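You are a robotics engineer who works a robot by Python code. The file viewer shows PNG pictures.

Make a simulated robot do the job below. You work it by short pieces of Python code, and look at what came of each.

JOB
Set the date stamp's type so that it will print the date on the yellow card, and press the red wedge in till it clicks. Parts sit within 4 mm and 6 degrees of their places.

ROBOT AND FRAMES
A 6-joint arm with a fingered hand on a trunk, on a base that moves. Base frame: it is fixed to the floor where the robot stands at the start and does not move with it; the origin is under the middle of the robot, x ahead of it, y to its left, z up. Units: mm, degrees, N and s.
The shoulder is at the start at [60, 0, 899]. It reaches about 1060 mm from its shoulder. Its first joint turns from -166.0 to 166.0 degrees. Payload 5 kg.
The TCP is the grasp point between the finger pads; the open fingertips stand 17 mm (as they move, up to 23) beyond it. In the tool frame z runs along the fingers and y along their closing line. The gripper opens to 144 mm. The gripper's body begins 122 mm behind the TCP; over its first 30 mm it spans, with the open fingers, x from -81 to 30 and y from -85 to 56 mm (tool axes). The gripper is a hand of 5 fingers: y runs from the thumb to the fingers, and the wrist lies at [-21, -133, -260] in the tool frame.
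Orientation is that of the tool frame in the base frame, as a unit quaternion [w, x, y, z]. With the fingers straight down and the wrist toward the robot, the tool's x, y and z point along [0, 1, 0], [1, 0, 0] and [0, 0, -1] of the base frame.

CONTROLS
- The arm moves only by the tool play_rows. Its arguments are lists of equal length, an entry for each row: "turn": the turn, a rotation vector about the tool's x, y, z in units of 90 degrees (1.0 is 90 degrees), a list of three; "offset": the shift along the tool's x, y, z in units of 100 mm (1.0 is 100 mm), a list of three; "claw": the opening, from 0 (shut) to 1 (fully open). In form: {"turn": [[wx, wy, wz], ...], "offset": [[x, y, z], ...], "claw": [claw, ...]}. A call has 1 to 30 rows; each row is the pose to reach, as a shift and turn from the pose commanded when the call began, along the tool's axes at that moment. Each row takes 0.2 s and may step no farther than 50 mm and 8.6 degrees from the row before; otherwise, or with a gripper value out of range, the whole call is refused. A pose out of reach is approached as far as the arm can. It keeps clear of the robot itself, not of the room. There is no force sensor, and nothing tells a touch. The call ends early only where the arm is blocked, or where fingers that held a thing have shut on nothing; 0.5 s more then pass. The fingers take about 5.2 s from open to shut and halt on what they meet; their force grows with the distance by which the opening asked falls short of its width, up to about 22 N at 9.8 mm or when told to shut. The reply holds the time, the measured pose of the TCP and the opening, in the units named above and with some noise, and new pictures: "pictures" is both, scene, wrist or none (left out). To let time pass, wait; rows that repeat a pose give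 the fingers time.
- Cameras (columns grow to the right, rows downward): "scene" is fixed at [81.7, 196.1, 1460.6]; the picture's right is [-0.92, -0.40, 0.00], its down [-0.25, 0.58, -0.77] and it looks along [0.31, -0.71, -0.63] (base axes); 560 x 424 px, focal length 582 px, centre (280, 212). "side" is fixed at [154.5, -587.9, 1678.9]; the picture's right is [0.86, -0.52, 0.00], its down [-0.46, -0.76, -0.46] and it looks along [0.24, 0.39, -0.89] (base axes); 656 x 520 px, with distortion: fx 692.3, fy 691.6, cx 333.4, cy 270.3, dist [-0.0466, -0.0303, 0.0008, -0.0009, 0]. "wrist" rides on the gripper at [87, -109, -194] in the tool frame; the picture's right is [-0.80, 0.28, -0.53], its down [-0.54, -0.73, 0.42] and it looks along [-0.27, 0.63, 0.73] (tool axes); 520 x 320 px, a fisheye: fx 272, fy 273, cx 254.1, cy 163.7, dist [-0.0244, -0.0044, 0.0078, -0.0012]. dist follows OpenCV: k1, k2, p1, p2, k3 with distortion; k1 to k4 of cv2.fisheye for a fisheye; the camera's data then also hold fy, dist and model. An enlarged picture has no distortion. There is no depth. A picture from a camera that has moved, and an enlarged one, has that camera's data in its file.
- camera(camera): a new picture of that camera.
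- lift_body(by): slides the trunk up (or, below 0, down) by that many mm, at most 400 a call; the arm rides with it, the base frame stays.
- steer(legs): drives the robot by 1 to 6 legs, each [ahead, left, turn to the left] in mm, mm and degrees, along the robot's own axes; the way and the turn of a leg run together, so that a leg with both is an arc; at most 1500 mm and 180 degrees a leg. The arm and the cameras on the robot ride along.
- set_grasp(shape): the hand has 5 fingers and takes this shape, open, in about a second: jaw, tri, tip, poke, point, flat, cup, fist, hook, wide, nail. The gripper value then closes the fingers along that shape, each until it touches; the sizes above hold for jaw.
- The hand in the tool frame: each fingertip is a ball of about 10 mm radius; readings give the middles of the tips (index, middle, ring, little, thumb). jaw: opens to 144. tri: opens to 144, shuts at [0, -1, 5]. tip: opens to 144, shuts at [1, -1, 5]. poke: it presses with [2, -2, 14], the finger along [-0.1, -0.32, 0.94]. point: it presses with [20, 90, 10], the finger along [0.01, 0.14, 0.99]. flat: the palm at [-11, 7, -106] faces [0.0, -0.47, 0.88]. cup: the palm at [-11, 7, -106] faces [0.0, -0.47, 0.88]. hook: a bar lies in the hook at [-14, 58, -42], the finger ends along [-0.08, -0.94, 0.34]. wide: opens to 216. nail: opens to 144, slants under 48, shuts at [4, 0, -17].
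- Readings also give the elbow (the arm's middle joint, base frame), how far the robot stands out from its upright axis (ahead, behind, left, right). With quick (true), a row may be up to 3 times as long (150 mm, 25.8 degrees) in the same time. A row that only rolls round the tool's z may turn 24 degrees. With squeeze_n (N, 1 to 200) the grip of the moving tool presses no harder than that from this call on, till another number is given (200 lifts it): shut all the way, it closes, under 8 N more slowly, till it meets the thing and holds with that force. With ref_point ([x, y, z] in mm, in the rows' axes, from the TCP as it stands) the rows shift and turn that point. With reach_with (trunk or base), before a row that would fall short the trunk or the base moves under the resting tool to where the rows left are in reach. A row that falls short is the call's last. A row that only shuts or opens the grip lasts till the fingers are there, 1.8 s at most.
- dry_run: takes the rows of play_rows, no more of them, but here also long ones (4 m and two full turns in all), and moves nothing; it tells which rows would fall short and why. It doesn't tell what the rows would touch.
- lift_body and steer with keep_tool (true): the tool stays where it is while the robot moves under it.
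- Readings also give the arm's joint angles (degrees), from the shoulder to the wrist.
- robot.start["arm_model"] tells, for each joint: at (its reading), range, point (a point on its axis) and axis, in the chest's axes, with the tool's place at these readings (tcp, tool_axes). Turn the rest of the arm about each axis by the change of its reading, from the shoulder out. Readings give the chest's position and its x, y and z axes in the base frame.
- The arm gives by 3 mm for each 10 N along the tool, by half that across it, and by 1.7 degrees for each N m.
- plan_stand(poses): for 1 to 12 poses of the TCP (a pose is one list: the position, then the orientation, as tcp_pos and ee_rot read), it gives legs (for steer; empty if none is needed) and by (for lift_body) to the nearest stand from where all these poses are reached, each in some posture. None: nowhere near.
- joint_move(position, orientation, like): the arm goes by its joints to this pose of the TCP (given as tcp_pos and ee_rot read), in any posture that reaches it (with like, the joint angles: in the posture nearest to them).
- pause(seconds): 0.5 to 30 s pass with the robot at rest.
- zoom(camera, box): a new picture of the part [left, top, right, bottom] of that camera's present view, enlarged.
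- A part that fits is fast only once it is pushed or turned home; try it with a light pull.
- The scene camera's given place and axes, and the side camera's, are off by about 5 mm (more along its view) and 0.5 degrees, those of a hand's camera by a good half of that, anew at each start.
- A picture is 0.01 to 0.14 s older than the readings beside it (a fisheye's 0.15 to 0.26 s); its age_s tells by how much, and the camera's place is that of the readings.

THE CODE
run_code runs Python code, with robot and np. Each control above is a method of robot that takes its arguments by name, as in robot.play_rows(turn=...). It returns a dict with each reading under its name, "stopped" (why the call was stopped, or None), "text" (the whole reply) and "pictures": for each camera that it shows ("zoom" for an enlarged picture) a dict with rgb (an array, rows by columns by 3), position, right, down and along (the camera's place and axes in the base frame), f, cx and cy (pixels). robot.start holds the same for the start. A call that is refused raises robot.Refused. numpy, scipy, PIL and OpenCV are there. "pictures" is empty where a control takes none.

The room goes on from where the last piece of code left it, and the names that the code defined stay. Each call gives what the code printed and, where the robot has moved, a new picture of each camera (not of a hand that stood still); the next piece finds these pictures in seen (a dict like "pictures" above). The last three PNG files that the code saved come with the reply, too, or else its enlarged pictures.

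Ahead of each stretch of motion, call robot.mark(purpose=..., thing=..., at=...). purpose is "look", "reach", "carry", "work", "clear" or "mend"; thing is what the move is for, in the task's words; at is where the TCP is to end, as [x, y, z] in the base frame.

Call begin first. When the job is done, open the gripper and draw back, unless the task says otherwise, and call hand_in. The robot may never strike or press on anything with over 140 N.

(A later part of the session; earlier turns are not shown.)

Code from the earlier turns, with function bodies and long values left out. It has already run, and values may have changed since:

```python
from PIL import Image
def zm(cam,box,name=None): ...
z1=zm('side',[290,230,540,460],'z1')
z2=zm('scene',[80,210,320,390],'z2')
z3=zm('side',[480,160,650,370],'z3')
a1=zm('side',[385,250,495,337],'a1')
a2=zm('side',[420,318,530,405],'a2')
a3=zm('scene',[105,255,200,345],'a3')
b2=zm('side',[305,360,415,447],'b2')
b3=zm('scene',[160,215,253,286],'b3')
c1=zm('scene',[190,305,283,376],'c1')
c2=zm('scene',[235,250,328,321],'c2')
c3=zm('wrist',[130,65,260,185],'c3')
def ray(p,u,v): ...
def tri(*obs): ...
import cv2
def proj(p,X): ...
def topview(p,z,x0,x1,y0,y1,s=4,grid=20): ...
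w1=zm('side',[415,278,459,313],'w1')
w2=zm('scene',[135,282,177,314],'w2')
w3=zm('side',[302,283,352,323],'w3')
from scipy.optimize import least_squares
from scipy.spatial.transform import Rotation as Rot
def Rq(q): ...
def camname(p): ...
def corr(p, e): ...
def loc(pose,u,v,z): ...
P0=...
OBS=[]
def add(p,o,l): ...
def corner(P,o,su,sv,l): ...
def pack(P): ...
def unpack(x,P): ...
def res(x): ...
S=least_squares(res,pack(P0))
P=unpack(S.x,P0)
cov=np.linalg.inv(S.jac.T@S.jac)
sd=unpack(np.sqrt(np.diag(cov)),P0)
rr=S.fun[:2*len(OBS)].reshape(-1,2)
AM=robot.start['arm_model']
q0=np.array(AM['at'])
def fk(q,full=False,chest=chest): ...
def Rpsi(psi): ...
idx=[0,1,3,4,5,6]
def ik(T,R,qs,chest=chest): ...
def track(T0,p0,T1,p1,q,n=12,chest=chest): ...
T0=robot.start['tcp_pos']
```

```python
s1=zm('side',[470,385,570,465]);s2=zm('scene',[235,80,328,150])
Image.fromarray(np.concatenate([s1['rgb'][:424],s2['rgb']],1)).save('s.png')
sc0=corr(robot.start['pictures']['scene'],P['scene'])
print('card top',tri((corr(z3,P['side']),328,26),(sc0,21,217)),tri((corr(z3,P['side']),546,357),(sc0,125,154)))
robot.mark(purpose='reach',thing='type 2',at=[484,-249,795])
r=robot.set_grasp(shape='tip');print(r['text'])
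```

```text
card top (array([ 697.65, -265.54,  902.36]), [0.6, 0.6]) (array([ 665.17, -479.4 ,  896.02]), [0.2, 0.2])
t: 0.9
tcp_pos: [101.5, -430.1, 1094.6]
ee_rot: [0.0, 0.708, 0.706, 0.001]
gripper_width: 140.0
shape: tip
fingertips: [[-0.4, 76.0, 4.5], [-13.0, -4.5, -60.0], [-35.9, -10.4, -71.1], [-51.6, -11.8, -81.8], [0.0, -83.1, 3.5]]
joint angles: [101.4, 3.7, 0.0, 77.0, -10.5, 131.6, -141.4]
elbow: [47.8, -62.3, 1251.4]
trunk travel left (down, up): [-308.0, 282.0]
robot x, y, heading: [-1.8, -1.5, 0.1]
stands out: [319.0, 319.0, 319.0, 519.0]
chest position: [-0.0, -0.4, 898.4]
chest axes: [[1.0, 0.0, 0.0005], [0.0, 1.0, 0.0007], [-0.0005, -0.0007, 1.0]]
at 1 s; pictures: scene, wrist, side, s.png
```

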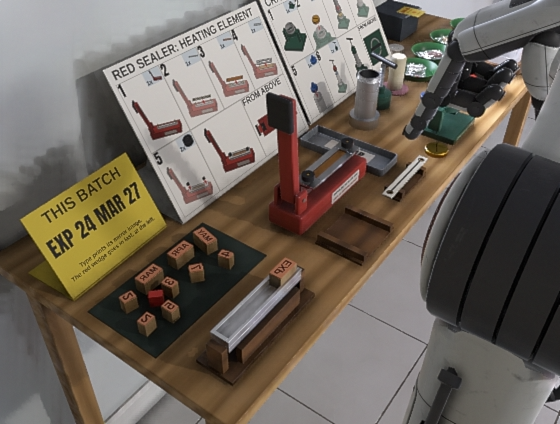

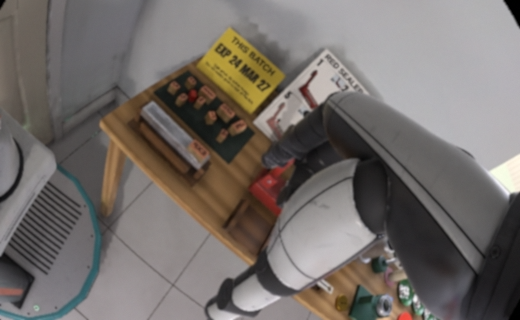

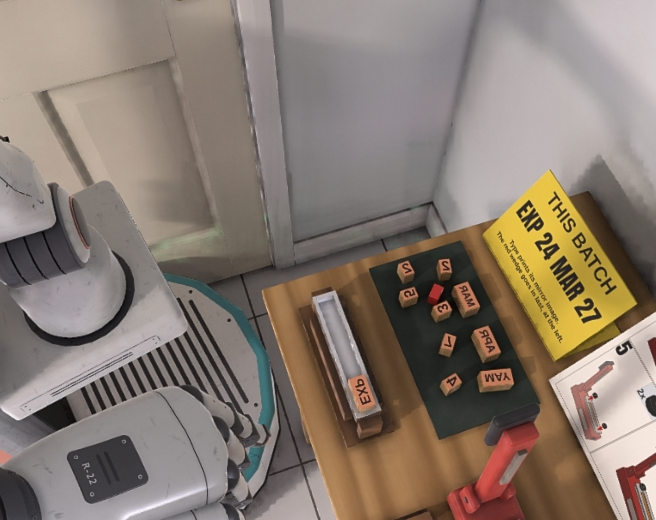

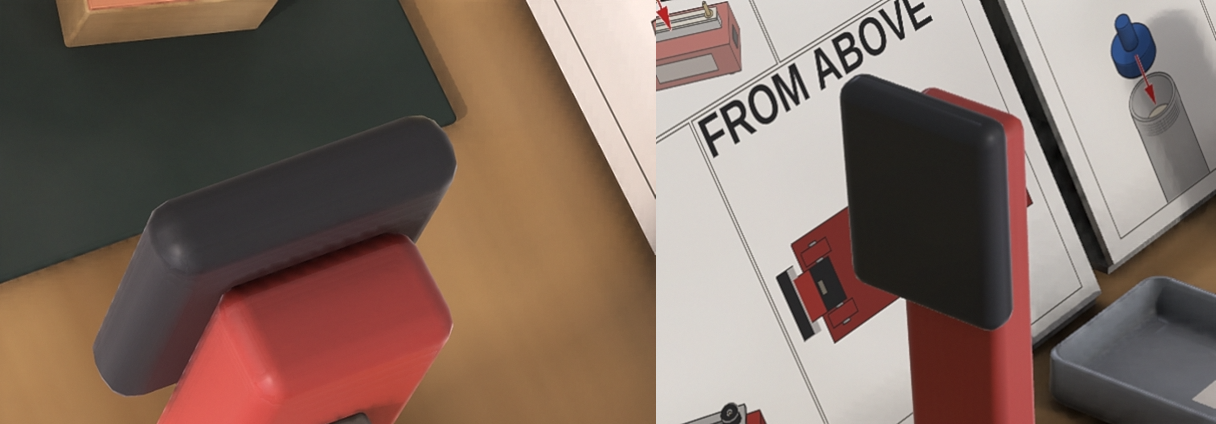

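```python
print('sealer',tri((corr(s1,P['side']),165,215),(corr(s2,P['scene']),339,125)),tri((corr(s1,P['side']),430,120),(corr(s2,P['scene']),194,80)))
from scipy.interpolate import PchipInterpolator
from scipy.spatial.transform import Slerp
CMD=dict(T=np.array([101.4,-430.0,1094.5]),R=Rpsi(0),claw=1.0)
LOG=[]
def rows_to(way,R1=None,claw=None,step=40,ang=7.5,ease=True,nmin=1,rspan=(0,1),cspan=(0,1)):
    T0=CMD['T'];R0=CMD['R'];R1=R0 if R1 is None else R1;c0=CMD['claw'];c1=c0 if claw is None else claw
    W=np.vstack([T0]+[np.array(w,float) for w in way])
    d=np.concatenate([[0],np.cumsum(np.maximum(np.linalg.norm(np.diff(W,axis=0),axis=1),1e-6))])
    cur=PchipInterpolator(d/d[-1],W);rv=Rot.from_matrix(R0.T@R1).as_rotvec()
    for n in range(nmin,31):
        t=np.linspace(0,1,n+1);s=0.35*t+0.65*(t*t*(3-2*t)) if ease else t
        Ts=cur(s);sr=np.clip((s-rspan[0])/(rspan[1]-rspan[0]),0,1)
        if np.linalg.norm(np.diff(Ts,axis=0),axis=1).max()<=step and np.degrees(np.linalg.norm(rv))*np.diff(sr).max()<=ang: break
    sc=np.clip((t-cspan[0])/(cspan[1]-cspan[0]),0,1)
    rows=dict(turn=[(rv*a/(np.pi/2)).tolist() for a in sr[1:]],offset=[(R0.T@(x-T0)/100).tolist() for x in Ts[1:]],claw=[float(c0+(c1-c0)*a) for a in sc[1:]])
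    return rows,(W[-1],R1,c1)
def show(r):
    R=Rq(r['ee_rot'])
    print('t',r['t'],'stopped',r['stopped'],'tcp',r['tcp_pos'],'cmd',CMD['T'],'err',np.array(r['tcp_pos'])-CMD['T'],'rot err',np.degrees(Rot.from_matrix(CMD['R'].T@R).as_rotvec()),'w',r['gripper_width'],'tips',r['fingertips'][0],r['fingertips'][4],'q',r['joint angles'])
def play(rows,end,**kw):
    r=robot.play_rows(**rows,**kw)
    CMD['T'],CMD['R'],CMD['claw']=np.array(end[0],float),end[1],end[2]
    LOG.append((dict(CMD),{k:v for k,v in r.items() if k!='pictures'}));show(r)
    if r['stopped']: print(r['text'])
    return r
def go(way,R1=None,claw=None,kw={},**k):
    rows,end=rows_to(way,R1,claw,**k);return play(rows,end,**kw)
rows,end=rows_to([[300,-300,1010],[483,-249,850]],Rpsi(81.5),0.25)
print(len(rows['claw']));print(robot.dry_run(**rows)['text'])
q=q0
for t,o in zip(rows['turn'],rows['offset']):
    T=CMD['T']+CMD['R']@np.array(o)*100;R=CMD['R']@Rot.from_rotvec(np.array(t)*np.pi/2).as_matrix()
    q,e=ik(T,R,q);print(T.round(),q.round(),'wrist',fk(q,True)[2][5].round(),'cam',(T+R@[87,-109,-194]).round())
print(ik([483,-249,790],Rpsi(81.5),q))
```

```text
sealer (array([ 371.88, -519.22, 1047.53]), [1.1, 1.1]) (array([ 414.45, -527.69, 1046.17]), [0.6, 0.6])
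16
every row is in reach
fingertips at the last pose, as now bent (base frame): [[495.0, -173.0, 845.0], [496.0, -255.0, 910.0], [518.0, -265.0, 921.0], [533.0, -268.0, 932.0], [471.0, -331.0, 847.0]]
[ 113. -420. 1092.] [ 100.    3.    0.   79.  -11.  132. -143.] wrist [ -19. -447. 1352.] cam [   1. -338. 1286.]
[ 130. -406. 1087.] [  98.    1.    0.   81.  -11.  132. -144.] wrist [   0. -441. 1347.] cam [  13. -331. 1281.]
[ 152. -389. 1080.] [  95.   -1.    0.   84.  -11.  132. -146.] wrist [  25. -434. 1340.] cam [  29. -323. 1274.]
[ 178. -370. 1071.] [  91.   -3.    0.   87.  -11.  131. -148.] wrist [  55. -426. 1331.] cam [  49. -316. 1265.]
[ 206. -351. 1059.] [  86.   -4.    0.   91.  -11.  130. -149.] wrist [  89. -419. 1319.] cam [  73. -309. 1253.]
[ 236. -332. 1045.] [  81.   -5.    0.   93.  -10.  128. -150.] wrist [ 127. -412. 1305.] cam [  99. -305. 1239.]
[ 267. -315. 1029.] [  75.   -5.    0.   95.   -9.  126. -150.] wrist [ 168. -407. 1289.] cam [ 128. -304. 1223.]
[ 299. -301. 1011.] [  70.   -3.    0.   96.   -8.  124. -151.] wrist [ 212. -404. 1271.] cam [ 159. -306. 1205.]
[ 330. -289.  991.] [  64.   -1.    0.   96.   -7.  121. -153.] wrist [ 256. -401. 1251.] cam [ 192. -310. 1185.]
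[ 360. -278.  969.] [  59.    2.    0.   96.   -7.  119. -154.] wrist [ 299. -398. 1229.] cam [ 226. -315. 1163.]
[ 389. -268.  945.] [  55.    6.    0.   95.   -6.  117. -156.] wrist [ 341. -395. 1205.] cam [ 259. -320. 1139.]
[ 415. -261.  921.] [  51.   10.    0.   94.   -6.  116. -158.] wrist [ 380. -391. 1181.] cam [ 291. -325. 1115.]
[ 438. -255.  898.] [  48.   14.    0.   92.   -6.  115. -160.] wrist [ 415. -388. 1158.] cam [ 320. -331. 1092.]
[ 457. -252.  878.] [  45.   17.    0.   90.   -6.  114. -162.] wrist [ 445. -386. 1138.] cam [ 346. -336. 1072.]
[ 473. -250.  862.] [  43.   20.    0.   88.   -7.  114. -164.] wrist [ 468. -385. 1122.] cam [ 367. -341. 1056.]
[ 483. -249.  850.] [  42.   23.    0.   87.   -7.  113. -166.] wrist [ 484. -384. 1110.] cam [ 381. -344. 1044.]
(array([  42.2 ,   25.63,    0.  ,   91.23,   -2.69,  104.48, -164.81]), np.float64(3.306534775736071e-13))
at 1 s; pictures: scene, wrist, side
```

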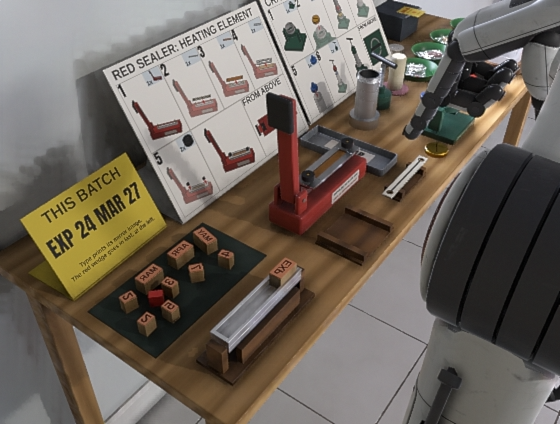

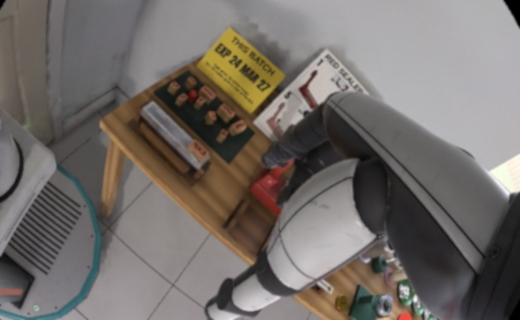

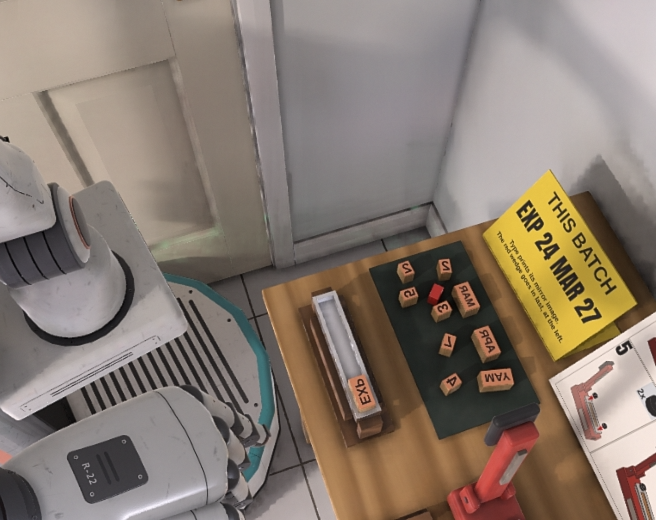

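```python
c4=zm('wrist',[135,90,222,177]);c5=zm('wrist',[160,62,250,152]);r_start=r
robot.mark(purpose='reach',thing='type 2',at=[484,-249,795])
r=go([[300,-300,1010],[470,-251,865],[484,-249,828]],Rpsi(81.5),0.2,cspan=(0,.95),step=36)
```

```text
t 5.4 stopped None tcp [484.7, -249.2, 827.8] cmd [ 484. -249.  828.] err [ 0.7 -0.2 -0.2] rot err [0.  0.  0.1] w 29.5 tips [1.0, 23.0, 4.2] [-0.3, -25.2, 3.2] q [42.1, 23.8, 0.0, 88.4, -5.4, 110.2, -165.0]
at 5 s; pictures: scene, wrist, side, 024_zoom.png, 025_zoom.png
```

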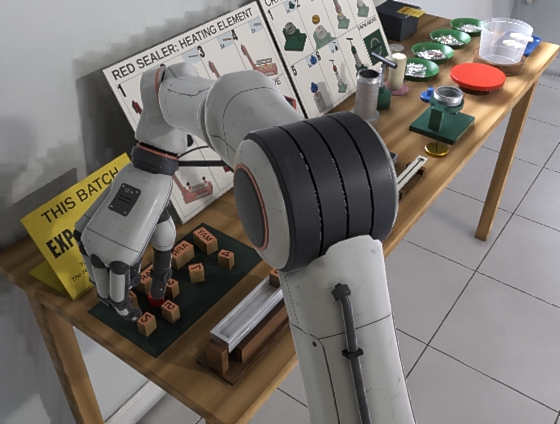

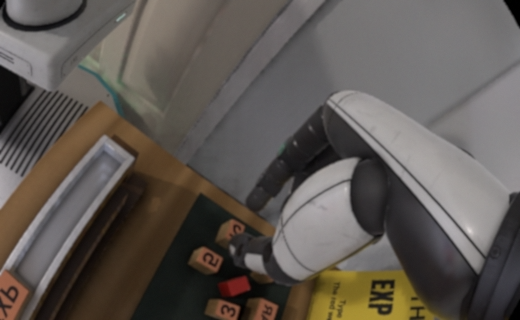

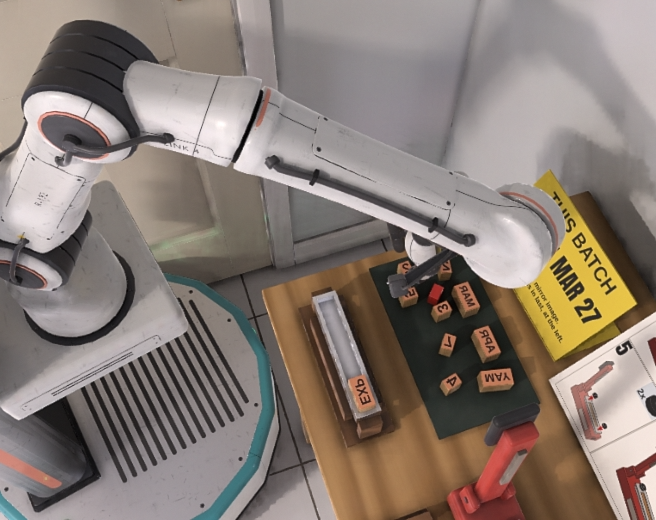

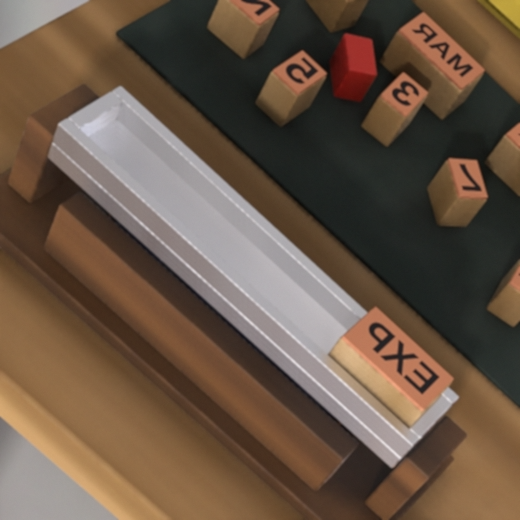

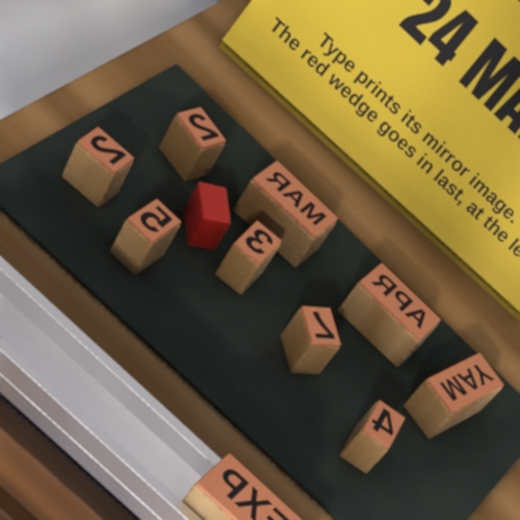

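```python
r1=r
d1=zm('wrist',[180,180,310,320],'d1')
d2=zm('scene',[100,270,193,341],'d2')
d3=zm('wrist',[60,110,160,210],'d3')
for p in (d1,d3): print({a:b for a,b in p.items() if a!='rgb'})
rr=robot.zoom(camera='wrist',box=[0,240,80,320]);d4=rr['pictures']['zoom'];print(rr['text'],rr.keys())
rr=robot.camera(camera='wrist');print(rr['text'],rr.keys());print({a:b for a,b in rr['pictures']['wrist'].items() if a!='rgb'})
```

```text
{'position': array([ 381.3, -345.2, 1020.5]), 'right': array([0.83, 0.16, 0.53]), 'down': array([ 0.43, -0.8 , -0.43]), 'along': array([ 0.35,  0.58, -0.73]), 'f': 848.1, 'cx': 294.5, 'cy': -51.0, 'age_s': 0.172}
{'position': array([ 381.3, -345.2, 1020.5]), 'right': array([0.83, 0.16, 0.53]), 'down': array([ 0.43, -0.8 , -0.43]), 'along': array([ 0.35,  0.58, -0.73]), 'f': 967.3, 'cx': 869.6, 'cy': 277.0, 'age_s': 0.172}
1.06 times; it has an f, cx and cy of its own dict_keys(['stopped', 'text', '1.06 times; it has an f, cx and cy of its own', 'pictures'])
taken dict_keys(['stopped', 'text', 'taken', 'pictures'])
{'position': array([ 381.3, -345.2, 1020.5]), 'right': array([0.83, 0.16, 0.53]), 'down': array([ 0.43, -0.8 , -0.43]), 'along': array([ 0.35,  0.58, -0.73]), 'f': 272.0, 'cx': 254.1, 'cy': 163.7, 'fy': 273.0, 'dist': array([-0.02, -0.  ,  0.01, -0.  ]), 'model': 'fisheye', 'age_s': 0.172}
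at 5 s; pictures: d1.png, d2.png, d3.png
```

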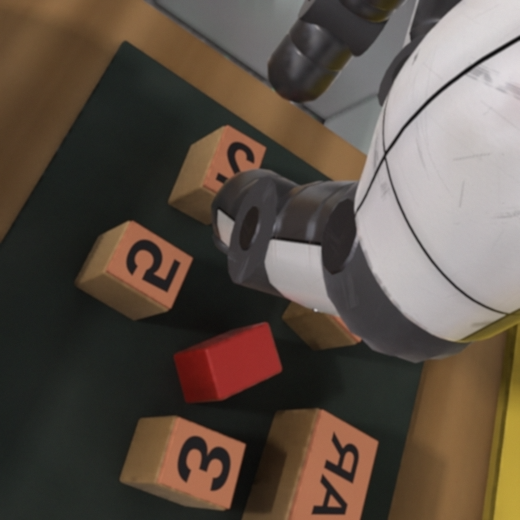

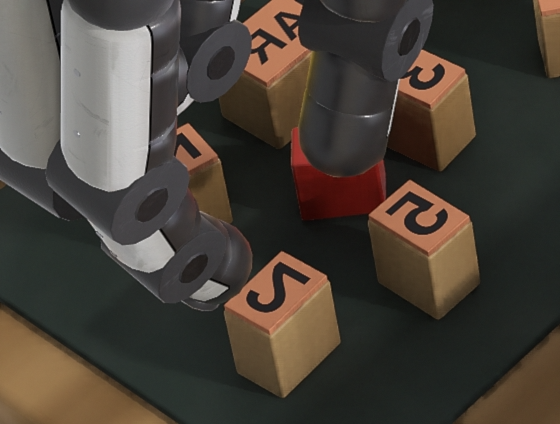

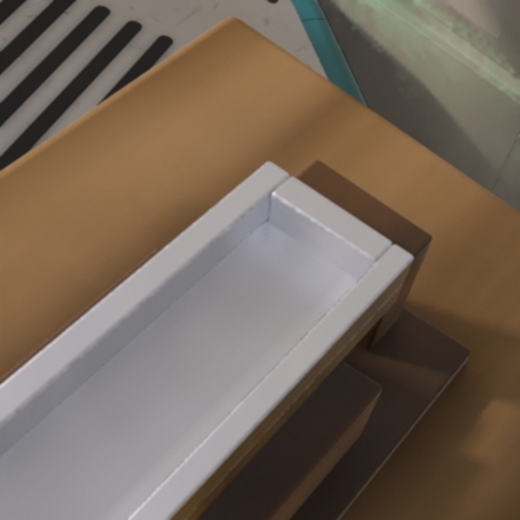

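```python
from scipy import ndimage as ndi
add(a1,'5',[(-1,1,1,91,248),(1,1,1,174,221),(1,-1,1,197,275),(-1,-1,1,113,302),(-1,-1,0,104,346)])
add(d2,'5',[(1,1,1,369,214),(1,-1,1,409,179),(-1,-1,1,471,216),(-1,1,1,431,251),(-1,1,0,438,322)])
add(d1,'5',[(-1,1,1,131,219),(1,1,1,194,256),(1,-1,1,171,307),(-1,-1,1,106,268)])
add(a1,'3',[(-1,1,1,287,337),(1,1,1,366,304),(1,-1,1,397,357),(-1,-1,1,317,390),(-1,-1,0,304,434)])
add(a3,'3',[(1,1,1,320,131),(1,-1,1,349,102),(-1,-1,1,399,128),(-1,1,1,371,155)])
add(d1,'3',[(-1,1,1,176,416),(1,1,1,246,443),(1,-1,1,230,511),(-1,-1,1,157,481)])
add(d1,'MAR',[(-1,1,1,320,407),(1,1,1,378,441)])
add(d1,'2a',[(1,1,1,226,124),(1,-1,1,267,148)])
add(d2,'2a',[(1,-1,1,224,305),(-1,-1,1,282,250),(-1,1,1,328,276),(1,1,1,269,330),(1,1,0,282,399)])
add(d1,'M',[(-1,1,0,124,40)])
add(d3,'H',[(-1,1,1,269,159),(1,1,1,415,257)])
add(c4,'H',[(-1,1,1,57,123),(1,1,1,121,85),(1,-1,1,460,396),(-1,-1,1,404,456)])
P0=dict(P);P0['p3']=np.array([493,-327.5,-7.]);P0['p5']=np.array([464,-284.5,-10.]);P0['wb']=np.zeros(3)
def cam(p,P_=None):
    P_=P if P_ is None else P_
    q=corr(p,P_[camname(p)])
    if camname(p)=='wrist': q['position']=q['position']+P_['wb']
    return q
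GOBS=[];TOBS=[]
def ztop(P,o): return P['zE'][0] if o=='EXP' or o.endswith('_h') else P['zm'][0]+P['H'][0]
def res(x):
    P=unpack(x,P0);r=[];cc={}
    def C(p):
        if id(p) not in cc: cc[id(p)]=cam(p,P)
        return cc[id(p)]
    for p,o,su,sv,l,u,v in OBS:
        r+=list((proj(C(p),corner(P,o,su,sv,l))-[u+.5,v+.5])/max(1.0,p['f']/4100))
    for p,o,L,UV in GOBS:
        X=np.array([loc(P['p'+o],a,b,ztop(P,o)) for a,b in L]);r+=list(((proj(C(p),X)-UV)/0.7).ravel())
    for p,X,uv,s in TOBS: r+=list((proj(C(p),X)-uv)/s)
    for k,s in(('scene',1),('side',1),('wrist',.6)): r+=list(P[k]/(s*np.array([3,3,5,.3,.3,.3])))
    r+=list((P['wb']-[1.0,1.4,1.4])/1.5)
    r+=list((x-pack(P0))*1e-3)
    return np.array(r)
def solve(v=True):
    global P,P0,S
    S=least_squares(res,pack(P0),loss='soft_l1',f_scale=2);P=unpack(S.x,P0);P0=dict(P)
    sd=unpack(np.sqrt(np.diag(np.linalg.inv(S.jac.T@S.jac))),P0)
    if v:
        for k in P: print(k,P[k],sd[k])
    rr=S.fun[:2*len(OBS)].reshape(-1,2);print('rms',np.sqrt((rr**2).mean()))
    for ob,r in zip(OBS,rr):
        if np.abs(r).max()>2.5: print(camname(ob[0]),ob[1:],r)
    g=S.fun[2*len(OBS):2*len(OBS)+8*len(GOBS)].reshape(-1,4,2)*.7
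    if len(g): print('glyph rms px',np.sqrt((g**2).mean()),[(camname(a[0]),a[1],b.mean(0).round(1).tolist()) for a,b in zip(GOBS,g) if np.abs(b).max()>1.5])
    print('tips',S.fun[2*len(OBS)+8*len(GOBS):][:2*len(TOBS)])
solve()
def projpx(p,X): return proj(p,X)-0.5
def wid(o): return 41. if o[:3] in('EXP','MAR','APR','MAY') else 15.
def grid(o,s=6):
    U,V=np.meshgrid(np.arange(9,-9.01,-1/s),np.arange(wid(o)/2-1.2,-wid(o)/2+1.19,-1/s),indexing='ij');return U,V
def Rz(a): return Rot.from_euler('z',a,degrees=True).as_matrix()
def frame(o): return np.array([P['p'+o][0],P['p'+o][1],ztop(P,o)]),Rz(P['p'+o][2])
def sample(img,pc,F,U,V):
    X=F[0]+U[...,None]*F[1][:,0]+V[...,None]*F[1][:,1];uv=projpx(pc,X)
    ok=(uv[...,0]>1)&(uv[...,1]>1)&(uv[...,0]<img.shape[1]-2)&(uv[...,1]<img.shape[0]-2)
    return ndi.map_coordinates(img,[uv[...,1],uv[...,0]],order=1,mode='nearest'),ok
TPL={}
for o,p in (('2a',a1),('2b',a1),('5',a1),('3',a1),('MAR',a1),('4',a2),('7',a2),('APR',a2),('EXP',b2)):
    t,_=sample(p['rgb'][...,0].astype(float),cam(p),frame(o),*grid(o));lo,hi=np.percentile(t,[5,70]);TPL[o]=np.clip((t-lo)/(hi-lo),0,1.05)
def match(p,o,F=None,rad=3,mask=None):
    F=frame(o) if F is None else F;pc=cam(p);img=p['rgb'][...,0].astype(float);T=TPL[o.split('_')[0]];U,V=grid(o)
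    m=np.ones(U.shape,bool) if mask is None else mask(U,V)
    best=(-2,0,0);Ts=ndi.gaussian_filter(T,1.5)
    for du in np.arange(-rad,rad+.1,.5):
        for dv in np.arange(-rad,rad+.1,.5):
            s,ok=sample(img,pc,F,U[::3,::3]+du,V[::3,::3]+dv);ok&=m[::3,::3]
            if ok.mean()<.3: continue
            c=np.corrcoef(s[ok],Ts[::3,::3][ok])[0,1]
            if c>best[0]: best=(c,du,dv)
    if best[0]<.3: return None,None,best[0]
    s,ok=sample(img,pc,F,U+best[1],V+best[2]);ok&=m;lo,hi=np.percentile(s[ok],[5,80]);Ts=ndi.gaussian_filter(T,.7)
    def warp(x,U,V): return U+x[0]+(x[2]*U+x[3]*V)/10,V+x[1]+(x[4]*U+x[5]*V)/10
    def f(x):
        s,_=sample(img,pc,F,*warp(x,U[ok],V[ok]));return np.concatenate([(s-lo)/(hi-lo)*(1+x[6])+x[7]-Ts[ok],x[2:6]*.5])
    so=least_squares(f,[best[1],best[2],0,0,0,0,0,0],loss='cauchy',f_scale=.2,diff_step=None)
    s,_=sample(img,pc,F,*warp(so.x,U[ok],V[ok]));c=np.corrcoef(s,Ts[ok])[0,1]
    cu,cv_,su,sv=U[ok].mean(),V[ok].mean(),U[ok].std(),V[ok].std()
    L=np.array([[cu+a*su,cv_+b*sv] for a in(1,-1) for b in(1,-1)]);a,b=warp(so.x,L[:,0],L[:,1])
    return L,proj(pc,F[0]+a[:,None]*F[1][:,0]+b[:,None]*F[1][:,1]),c
def addg(p,os_,thr=.88,**k):
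    for o in os_:
        L,UV,c=match(p,o,**k);print(o,round(c,2),end='; ')
        if c>thr: GOBS.append((p,o,L,UV))
    print()
addg(a1,['2a','2b','5','3','MAR']);addg(a2,['4','7','APR']);addg(b2,['EXP']);addg(c2,['EXP'])
addg(a3,['2a','2b','5','3','MAR','7']);addg(b3,['4','7','APR']);addg(d2,['2a','5'])
addg(c4,['EXP']);addg(c5,['2a','2b','5','3','MAR','7','4','APR']);addg(d1,['5','3','MAR']);addg(d4,['EXP'])
solve()
```

```text
scene [-1.61  1.21 -3.59  0.4   0.27 -0.66] [1.9  2.09 2.49 0.1  0.13 0.11]
side [ 3.99 -0.36  2.34  0.05 -0.02 -0.  ] [2.31 2.09 2.92 0.11 0.13 0.14]
wrist [-0.31 -0.19 -1.33  0.11 -0.02  0.24] [1.23 1.37 1.66 0.11 0.11 0.13]
zm [767.63] [2.58]
H [25.27] [0.17]
D [21.15] [0.1]
w [15.08] [0.09]
W [41.] [0.17]
wd [21.73 13.7  21.36] [0.18 0.19 0.22]
hd [ 32.89 176.38 829.86] [0.2  0.57 2.37]
zE [843.18] [2.34]
p2a [ 486.65 -247.7    81.19] [1.8  1.6  0.36]
p2b [ 537.01 -273.18   65.04] [1.93 1.68 0.46]
pMAR [ 535.2  -328.71  -11.54] [1.94 1.72 0.27]
pEXP [ 324.25 -382.88  -12.1 ] [1.62 1.55 0.29]
p4 [ 444.31 -420.61    0.54] [1.83 1.72 0.42]
p7 [ 473.4  -371.89 -139.95] [1.84 1.69 0.41]
p3 [ 494.99 -326.06   -6.58] [1.85 1.66 0.4 ]
p5 [ 467.48 -283.3   -11.97] [1.78 1.6  0.4 ]
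pAPR [ 519.36 -398.66  -12.4 ] [1.95 1.78 0.3 ]
pMAY [ 499. -446.   64.] [1000. 1000. 1000.]
pW [ 503.75 -298.86 -146.93] [1.86 1.66 0.42]
pH [ 336.71 -322.79  -12.17] [1.59 1.5  0.16]
pM [ 492.1  -356.4   -12.11] [1.9  1.69 0.17]
md [148.32 268.17] [0.75 0.93]
wb [-0.05  1.14  1.58] [1.42 1.34 1.42]
rms 1.111843589323516
side ('2a', 1, 1, 1, 79, 88) [ 1.93 -2.65]
scene ('MAR', -1, 1, 1, 241, 139) [ 0.36 -2.73]
scene ('M', 1, 1, 0, 18, 240) [ 0.38 -2.87]
wrist ('H', 1, -1, 1, 460, 396) [-0.73  2.73]
wrist ('H', -1, -1, 1, 404, 456) [ 8.26 -8.02]
tips []
2a 1.0; 2b 1.0; 5 1.0; 3 1.0; MAR 1.0; 
4 1.0; 7 1.0; APR 1.0; 
EXP 1.0; 
EXP 0.99; 
2a 1.0; 2b 1.0; 5 1.0; 3 1.0; MAR 1.0; 7 0.99; 
4 0.99; 7 1.0; APR 1.0; 
2a 1.0; 5 1.0; 
EXP 0.98; 
2a 0.97; 2b 0.96; 5 0.96; 3 0.96; MAR 0.96; 7 0.96; 4 0.96; APR 0.96; 
5 0.99; 3 0.99; MAR 0.99; 
EXP 0.99; 
scene [-1.99  1.46 -2.99  0.42  0.31 -0.63] [1.82 1.88 1.9  0.07 0.12 0.1 ]
side [ 3.2  -1.56  2.44 -0.04  0.04  0.03] [1.96 1.95 2.24 0.09 0.1  0.13]
wrist [-0.1  -0.12 -0.77  0.09 -0.09  0.22] [1.13 0.97 1.56 0.08 0.09 0.11]
zm [767.52] [2.14]
H [25.7] [0.14]
D [21.12] [0.07]
w [15.05] [0.08]
W [40.98] [0.13]
wd [21.7  13.7  21.31] [0.16 0.18 0.21]
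hd [ 32.87 176.29 829.52] [0.17 0.31 2.07]
zE [843.82] [2.05]
p2a [ 486.44 -248.35   81.24] [1.53 1.58 0.32]
p2b [ 536.78 -273.87   65.05] [1.58 1.64 0.38]
pMAR [ 534.97 -329.29  -11.49] [1.61 1.65 0.23]
pEXP [ 324.   -383.23  -12.19] [1.56 1.45 0.21]
p4 [ 444.07 -421.05    0.48] [1.64 1.58 0.35]
p7 [ 473.17 -372.41 -139.91] [1.61 1.59 0.35]
p3 [ 494.78 -326.58   -6.63] [1.58 1.6  0.33]
p5 [ 467.3  -283.92  -12.04] [1.54 1.56 0.32]
pAPR [ 519.07 -399.2   -12.43] [1.66 1.65 0.24]
pMAY [ 499. -446.   64.] [1000. 1000. 1000.]
pW [ 503.63 -299.34 -146.92] [1.58 1.61 0.41]
pH [ 336.66 -323.01  -12.21] [1.51 1.45 0.15]
pM [ 491.67 -356.69  -12.14] [1.64 1.63 0.17]
md [147.91 268.04] [0.63 0.59]
wb [-0.17  0.8   1.53] [1.41 1.35 1.4 ]
rms 1.3271593296186583
side ('2a', 1, 1, 1, 79, 88) [ 1.93 -2.63]
scene ('MAR', -1, 1, 1, 241, 139) [ 0.49 -3.9 ]
scene ('EXP', 1, 1, 1, 207, 137) [ 0.5  -4.77]
scene ('7', 1, -1, 1, 261, 328) [-0.89 -3.81]
side ('M', 1, 1, 0, 430, 24) [-2.67 -0.08]
wrist ('H', -1, 1, 1, 72, 209) [ 2.62 -2.37]
scene ('3', -1, -1, 1, 399, 128) [-0.42 -3.27]
wrist ('MAR', -1, 1, 1, 320, 407) [1.71 2.62]
wrist ('H', -1, -1, 1, 404, 456) [ 8.57 -8.85]
glyph rms px 0.28890553804514274 []
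tips []
at 5 s; pictures: none, as the robot has not moved
```

```python
OBS[:]=[o for o in OBS if not(o[1]=='H' and o[5]==404)]
def tips(r):
    R=Rq(r['ee_rot']);T=np.array(r['tcp_pos']);return T+R@r['fingertips'][0],T+R@r['fingertips'][4]
def sph(pc,X,rad=10):
    d=X-pc['position'];d/=np.linalg.norm(d);a=np.cross(d,[0,0,1]);a/=np.linalg.norm(a);b=np.cross(d,a)
    t=np.linspace(0,2*np.pi,49);return X+rad*(np.cos(t)[:,None]*a+np.sin(t)[:,None]*b)
def overlay(p,curves,name=None,s=2,crop=None,dots=True):
    pc=cam(p);im=cv2.resize(p['rgb'],None,fx=s,fy=s,interpolation=cv2.INTER_CUBIC)
    im=(255*(im/255.)**.7).astype(np.uint8)
    for c in curves:
        uv=proj(pc,c)*s-.5
        if len(c)>20 and dots:
            for u in uv: cv2.circle(im,tuple((u*16).round().astype(int)),16,(0,255,0),-1,cv2.LINE_AA,4)
        else: cv2.polylines(im,[(uv*16).round().astype(np.int32)],False,(0,255,255),1,cv2.LINE_AA,4)
    if crop: im=im[crop[1]*s:crop[3]*s,crop[0]*s:crop[2]*s]
    if name: Image.fromarray(im).save(name+'.png')
    return im
ti,tt=tips(r1);print(ti,tt)
d5=zm('wrist',[215,170,305,270])
d6=zm('side',[370,215,480,302],'d6')
overlay(d5,[sph(cam(d5),ti),sph(cam(d5),tt)],'o1');overlay(d2,[sph(cam(d2),ti),sph(cam(d2),tt)],'o2',3,[130,40,450,340]);
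```

```text
[ 487.15 -226.31  823.6 ] [ 481.23 -274.16  824.6 ]
at 5 s; pictures: d6.png, o1.png, o2.png
```

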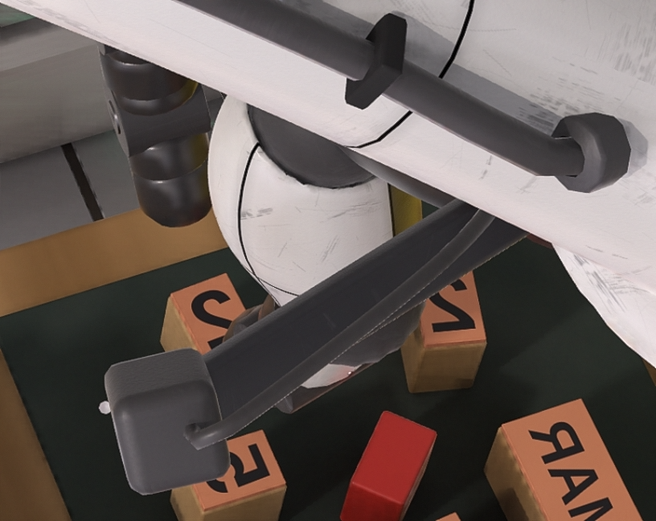

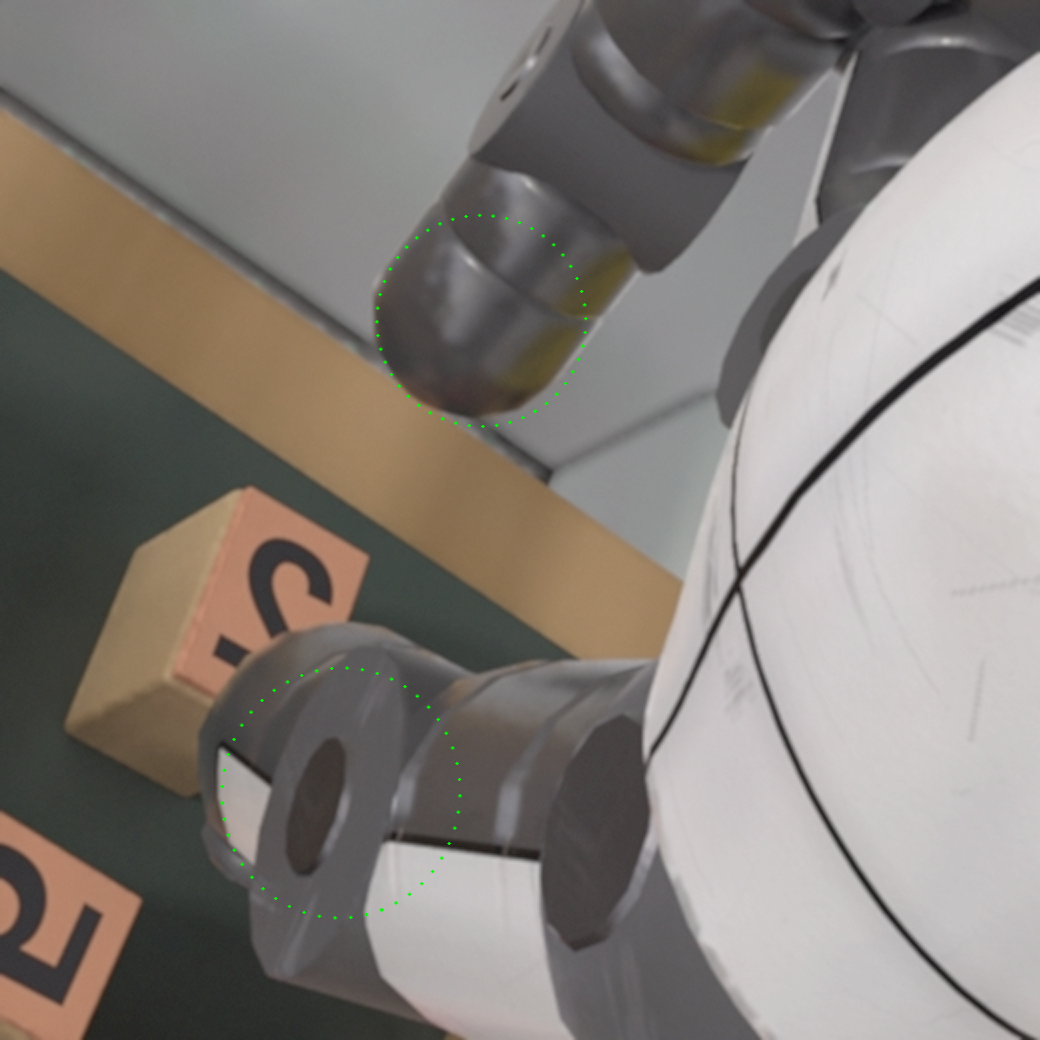

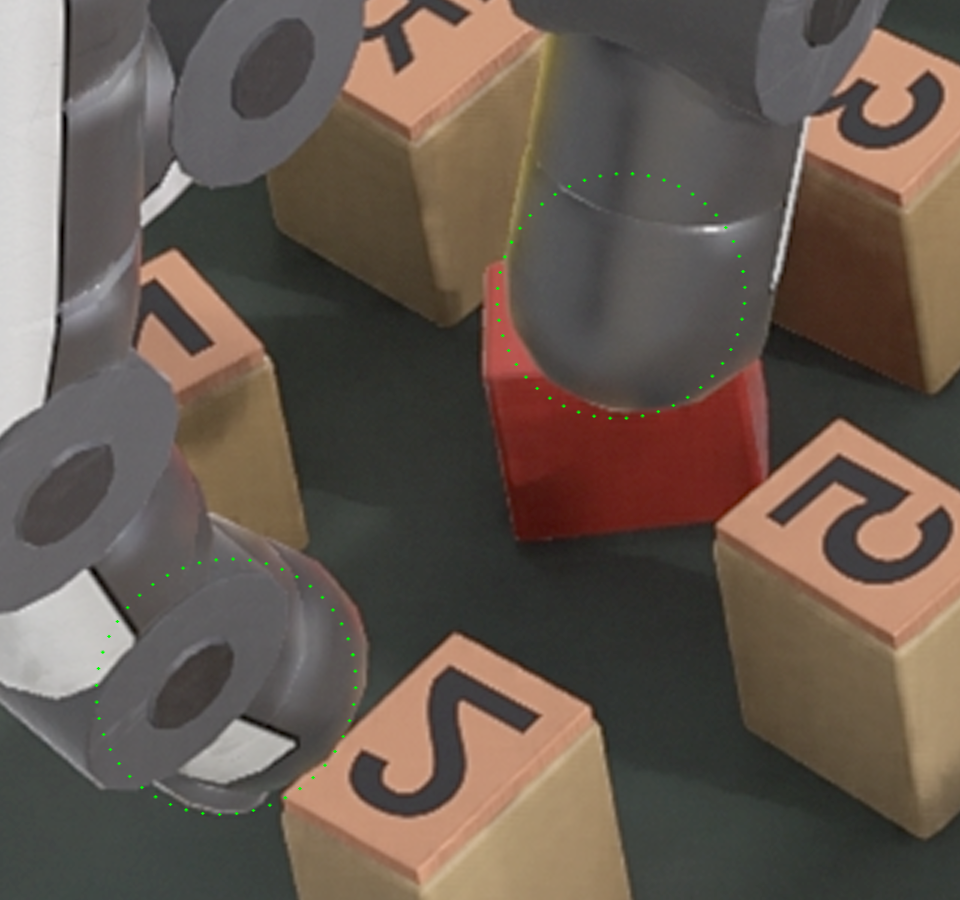

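```python
TOBS+= [(d2,tt,np.array([342.7,134.3]),1.5),(d2,ti,np.array([212.3,264]),2.),(d5,ti,np.array([238,157.5]),2.),(d6,ti,np.array([173.5,187.5]),2.)]
solve()
R1_=Rq(r1['ee_rot']);T1_=np.array(r1['tcp_pos'])
for n,o in (('thumbIP',[(cam(d5),158,403.5),(cam(d2),409,38)]),('indexDIP',[(cam(d5),263.5,32),(cam(d2),195,268.5)]),('thumb plate',[(cam(d5),110,372),(cam(d2),388,137)])):
    X,e=tri(*o);print(n,R1_.T@(X-T1_),e)
def rect(o,P_=None):
    P_=P if P_ is None else P_
    a,b=(11,7) if o=='W' else (11,wid(o)/2+.5)
    return np.array([loc(P_['p'+o],su*a,sv*b,0)[:2] for su,sv in((1,1),(1,-1),(-1,-1),(-1,1))])
def plan_img(circles=(),name='pl'):
    s=6;im=np.full((150*s,230*s,3),255,np.uint8)
    f=lambda X:np.stack([(-215-X[...,1])*s,(570-X[...,0])*s],-1).round().astype(np.int32)
    for o in('2a','2b','5','3','MAR','4','7','APR','W'):
        cv2.polylines(im,[f(rect(o))],True,(0,0,0),1,cv2.LINE_AA);cv2.putText(im,o,tuple(f(P['p'+o][:2])),0,.6,(0,0,0))
    for X,r_ in circles: cv2.circle(im,tuple(f(np.array(X[:2]))),int(r_*s),(255,0,0),1,cv2.LINE_AA)
    Image.fromarray(im).save(name+'.png')
plan_img([(loc(P['p'+o],s*23.5,v,0),10.5) for o,v in(('2a',-3),('2b',0),('MAR',11),('W',-4),('7',0),('4',0)) for s in(1,-1)])
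overlay(d5,[sph(cam(d5),ti,9.7),sph(cam(d5),tt,10.5)],'o1');overlay(d6,[sph(cam(d6),ti,9.7),sph(cam(d6),tt,10.5)],'o2',2,[50,30,450,450]);
```

```text
scene [-3.09  2.14 -2.28  0.39  0.28 -0.67] [1.56 1.15 1.32 0.07 0.11 0.08]
side [ 4.61 -1.27  3.97 -0.02  0.02 -0.01] [1.59 1.52 1.41 0.09 0.09 0.11]
wrist [-0.34  0.74  0.15  0.13 -0.11  0.21] [0.89 0.74 1.12 0.07 0.08 0.1 ]
zm [765.58] [0.47]
H [25.72] [0.14]
D [21.14] [0.07]
w [15.07] [0.08]
W [41.01] [0.13]
wd [21.72 13.71 21.32] [0.16 0.18 0.21]
hd [ 32.82 176.44 827.74] [0.16 0.3  0.46]
zE [841.96] [0.45]
p2a [ 488.13 -247.94   81.28] [0.31 0.27 0.32]
p2b [ 538.53 -273.43   65.1 ] [0.34 0.3  0.38]
pMAR [ 536.74 -328.91  -11.45] [0.39 0.32 0.22]
pEXP [ 325.62 -383.08  -12.15] [0.47 0.46 0.2 ]
p4 [ 445.83 -420.81    0.52] [0.5  0.38 0.35]
p7 [ 474.92 -372.11 -139.86] [0.42 0.33 0.34]
p3 [ 496.52 -326.23   -6.59] [0.36 0.3  0.33]
p5 [ 468.99 -283.55  -11.99] [0.31 0.27 0.31]
pAPR [ 520.88 -398.88  -12.39] [0.48 0.36 0.23]
pMAY [ 499. -446.   64.] [1000. 1000. 1000.]
pW [ 505.37 -298.96 -146.88] [0.35 0.29 0.41]
pH [ 338.3  -322.81  -12.13] [0.4  0.42 0.13]
pM [ 493.43 -356.34  -12.1 ] [0.5  0.39 0.15]
md [148.06 268.29] [0.62 0.58]
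wb [1.02 1.14 1.02] [0.56 0.7  1.27]
rms 1.120153465593697
side ('2a', 1, 1, 1, 79, 88) [ 1.92 -2.64]
scene ('MAR', -1, 1, 1, 241, 139) [ 0.5 -3.9]
scene ('EXP', 1, 1, 1, 207, 137) [ 0.53 -4.71]
scene ('7', 1, -1, 1, 261, 328) [-0.89 -3.79]
side ('M', 1, 1, 0, 430, 24) [-2.67 -0.09]
scene ('M', 1, 1, 0, 18, 240) [ 0.65 -2.52]
wrist ('H', -1, 1, 1, 72, 209) [ 2.79 -2.53]
scene ('3', -1, -1, 1, 399, 128) [-0.42 -3.27]
wrist ('MAR', -1, 1, 1, 320, 407) [1.71 2.61]
glyph rms px 0.2853167116880307 []
tips [ 0.13  0.07 -0.53  0.27  0.13 -0.9   1.16  1.15]
thumbIP [ 13.   -39.52 -25.5 ] [0.2, 0.2]
indexDIP [ 12.31  36.49 -14.43] [0.1, 0.1]
thumb plate [ 11.94 -28.38  -0.18] [0.1, 0.1]
at 5 s; pictures: pl.png, o1.png, o2.png
```

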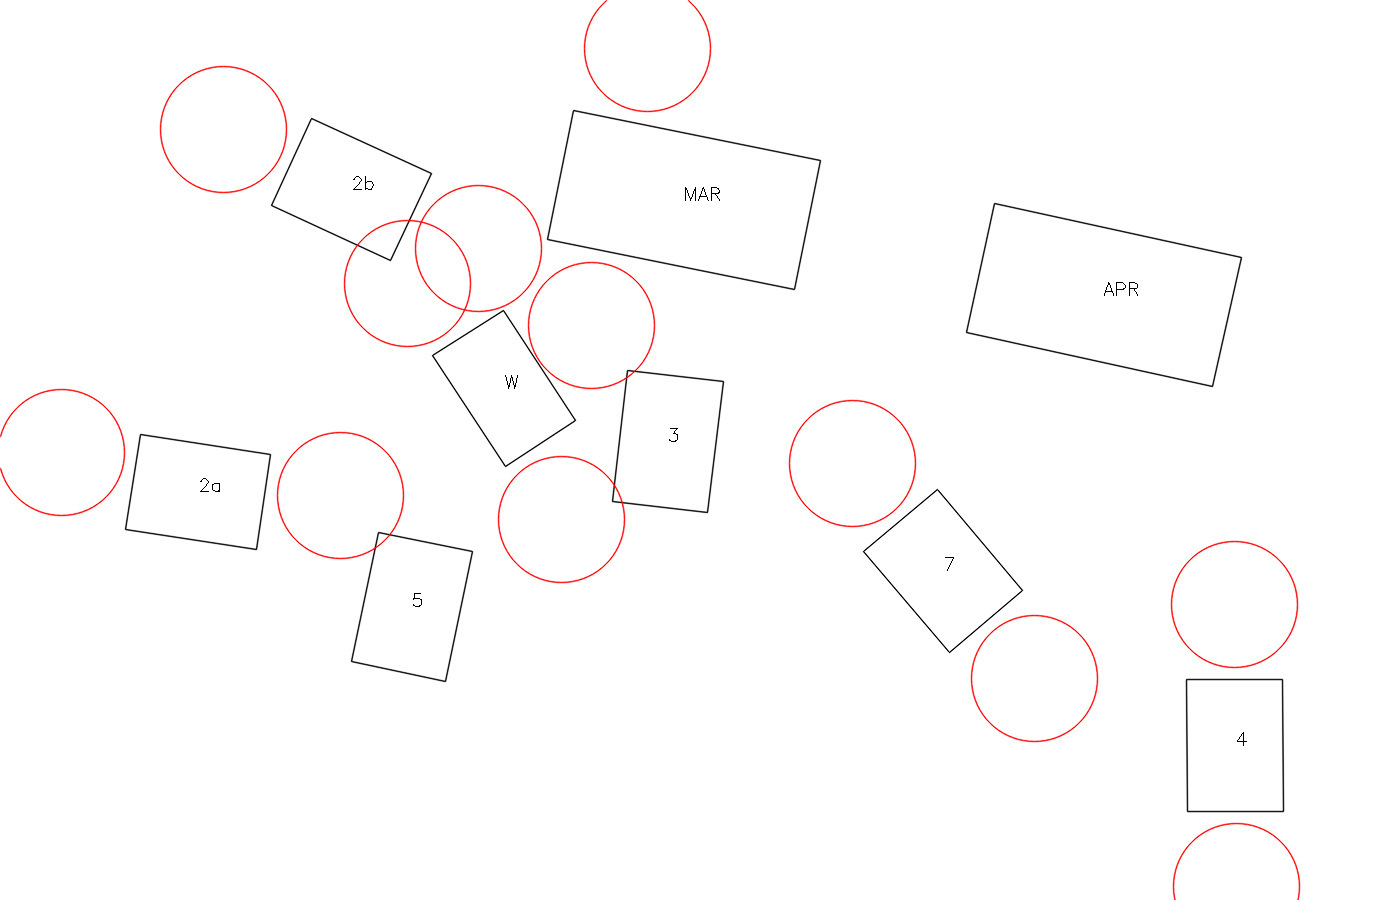

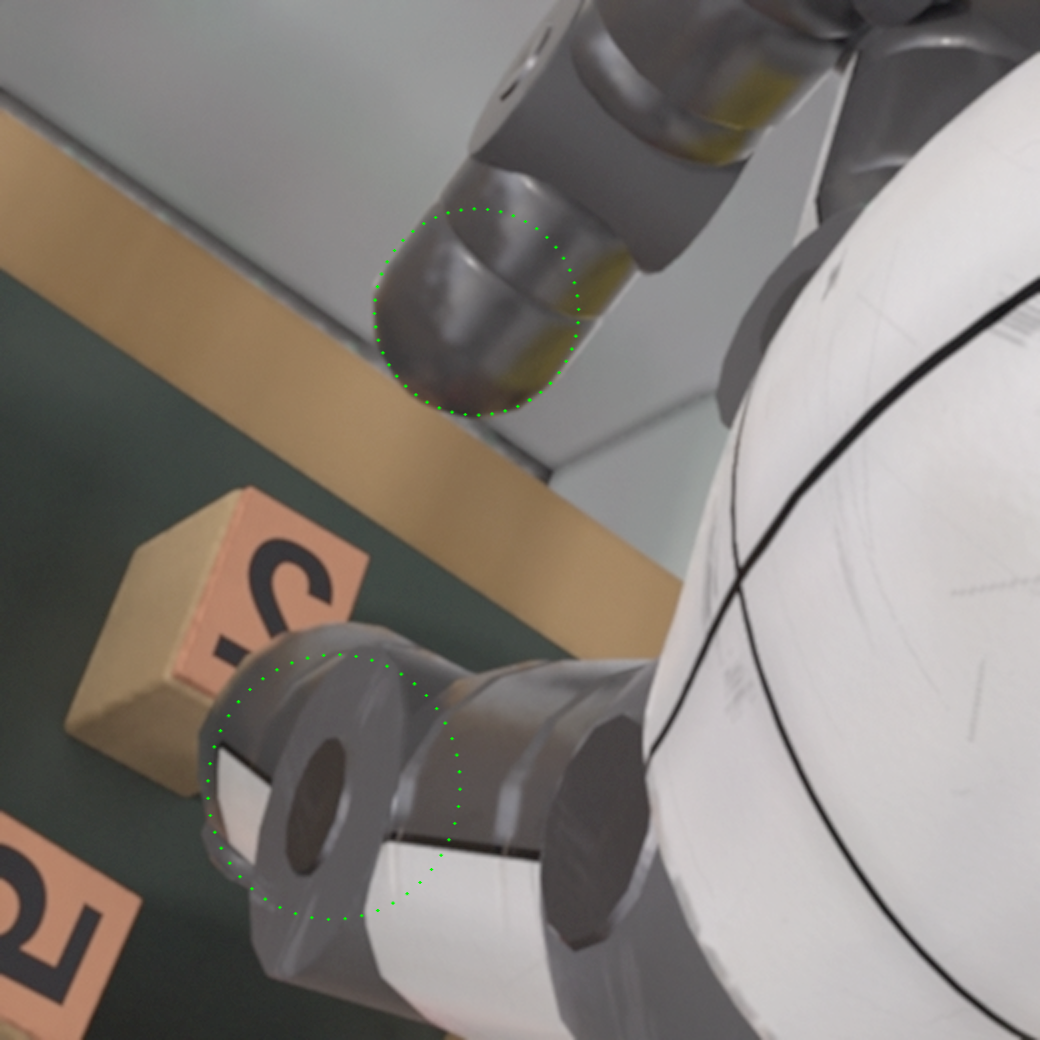

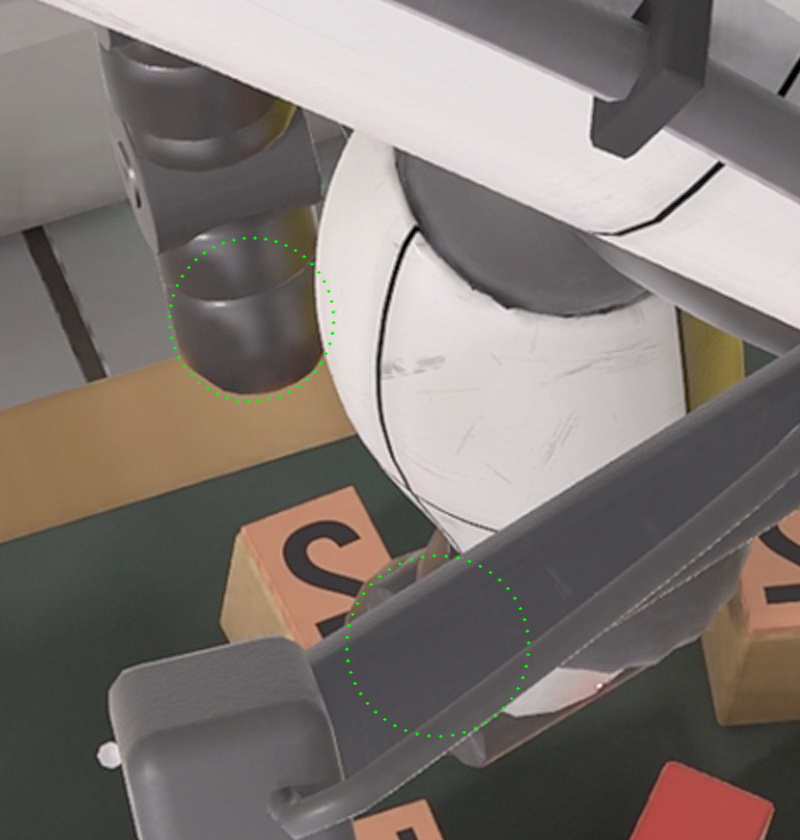

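```python
# pinch frame in the tool: origin between the pads, y from thumb to index
PO=np.array([0.4,-0.6,3.8]);yy=np.array([1.4,40.7,1.0]);yy/=np.linalg.norm(yy);xx=np.cross(yy,[0,0,1]);xx/=np.linalg.norm(xx);PR=np.stack([xx,yy,np.cross(xx,yy)],1)
def pinch_pose(o,u,v,z):
    R=Rpsi(P['p'+o][2])@PR.T;return loc(P['p'+o],u,v,z)-R@PO,R
def inpiece(o,X):
    F=frame(o);return F[1].T@(X-F[0])
print([inpiece('2a',np.append(c,790)) for c in rect('5')])
T,R=pinch_pose('2a',0.5,-4.5,797)
r=go([T-[.3,0,0]],R,0.172,step=9,cspan=(0,.5))
print([inpiece('2a',x) for x in tips(r)])
e1=zm('wrist',[195,175,295,285]);e2=zm('scene',[100,270,193,341])
overlay(e1,[sph(cam(e1),x,a) for x,a in zip(tips(r),(9,10))],'o1');overlay(e2,[sph(cam(e2),x,a) for x,a in zip(tips(r),(9,10))],'o2');
```

```text
[array([-30.74,   2.08,  -1.3 ]), array([-46.72,   2.99,  -1.3 ]), array([-45.46,  24.96,  -1.3 ]), array([-29.49,  24.04,  -1.3 ])]
t 7.5 stopped None tcp [491.7, -247.0, 801.3] cmd [ 492.84 -247.7   800.81] err [-1.14  0.7   0.49] rot err [-0.07  0.21 -0.13] w 24.1 tips [5.3, 21.4, 5.4] [-1.0, -24.1, 4.7] q [42.1, 25.9, 0.0, 89.5, -1.8, 106.2, -163.2]
[array([23.16,  1.24,  5.18]), array([-22.52,  -3.6 ,   4.68])]
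at 7 s; pictures: scene, wrist, side, o1.png, o2.png
```

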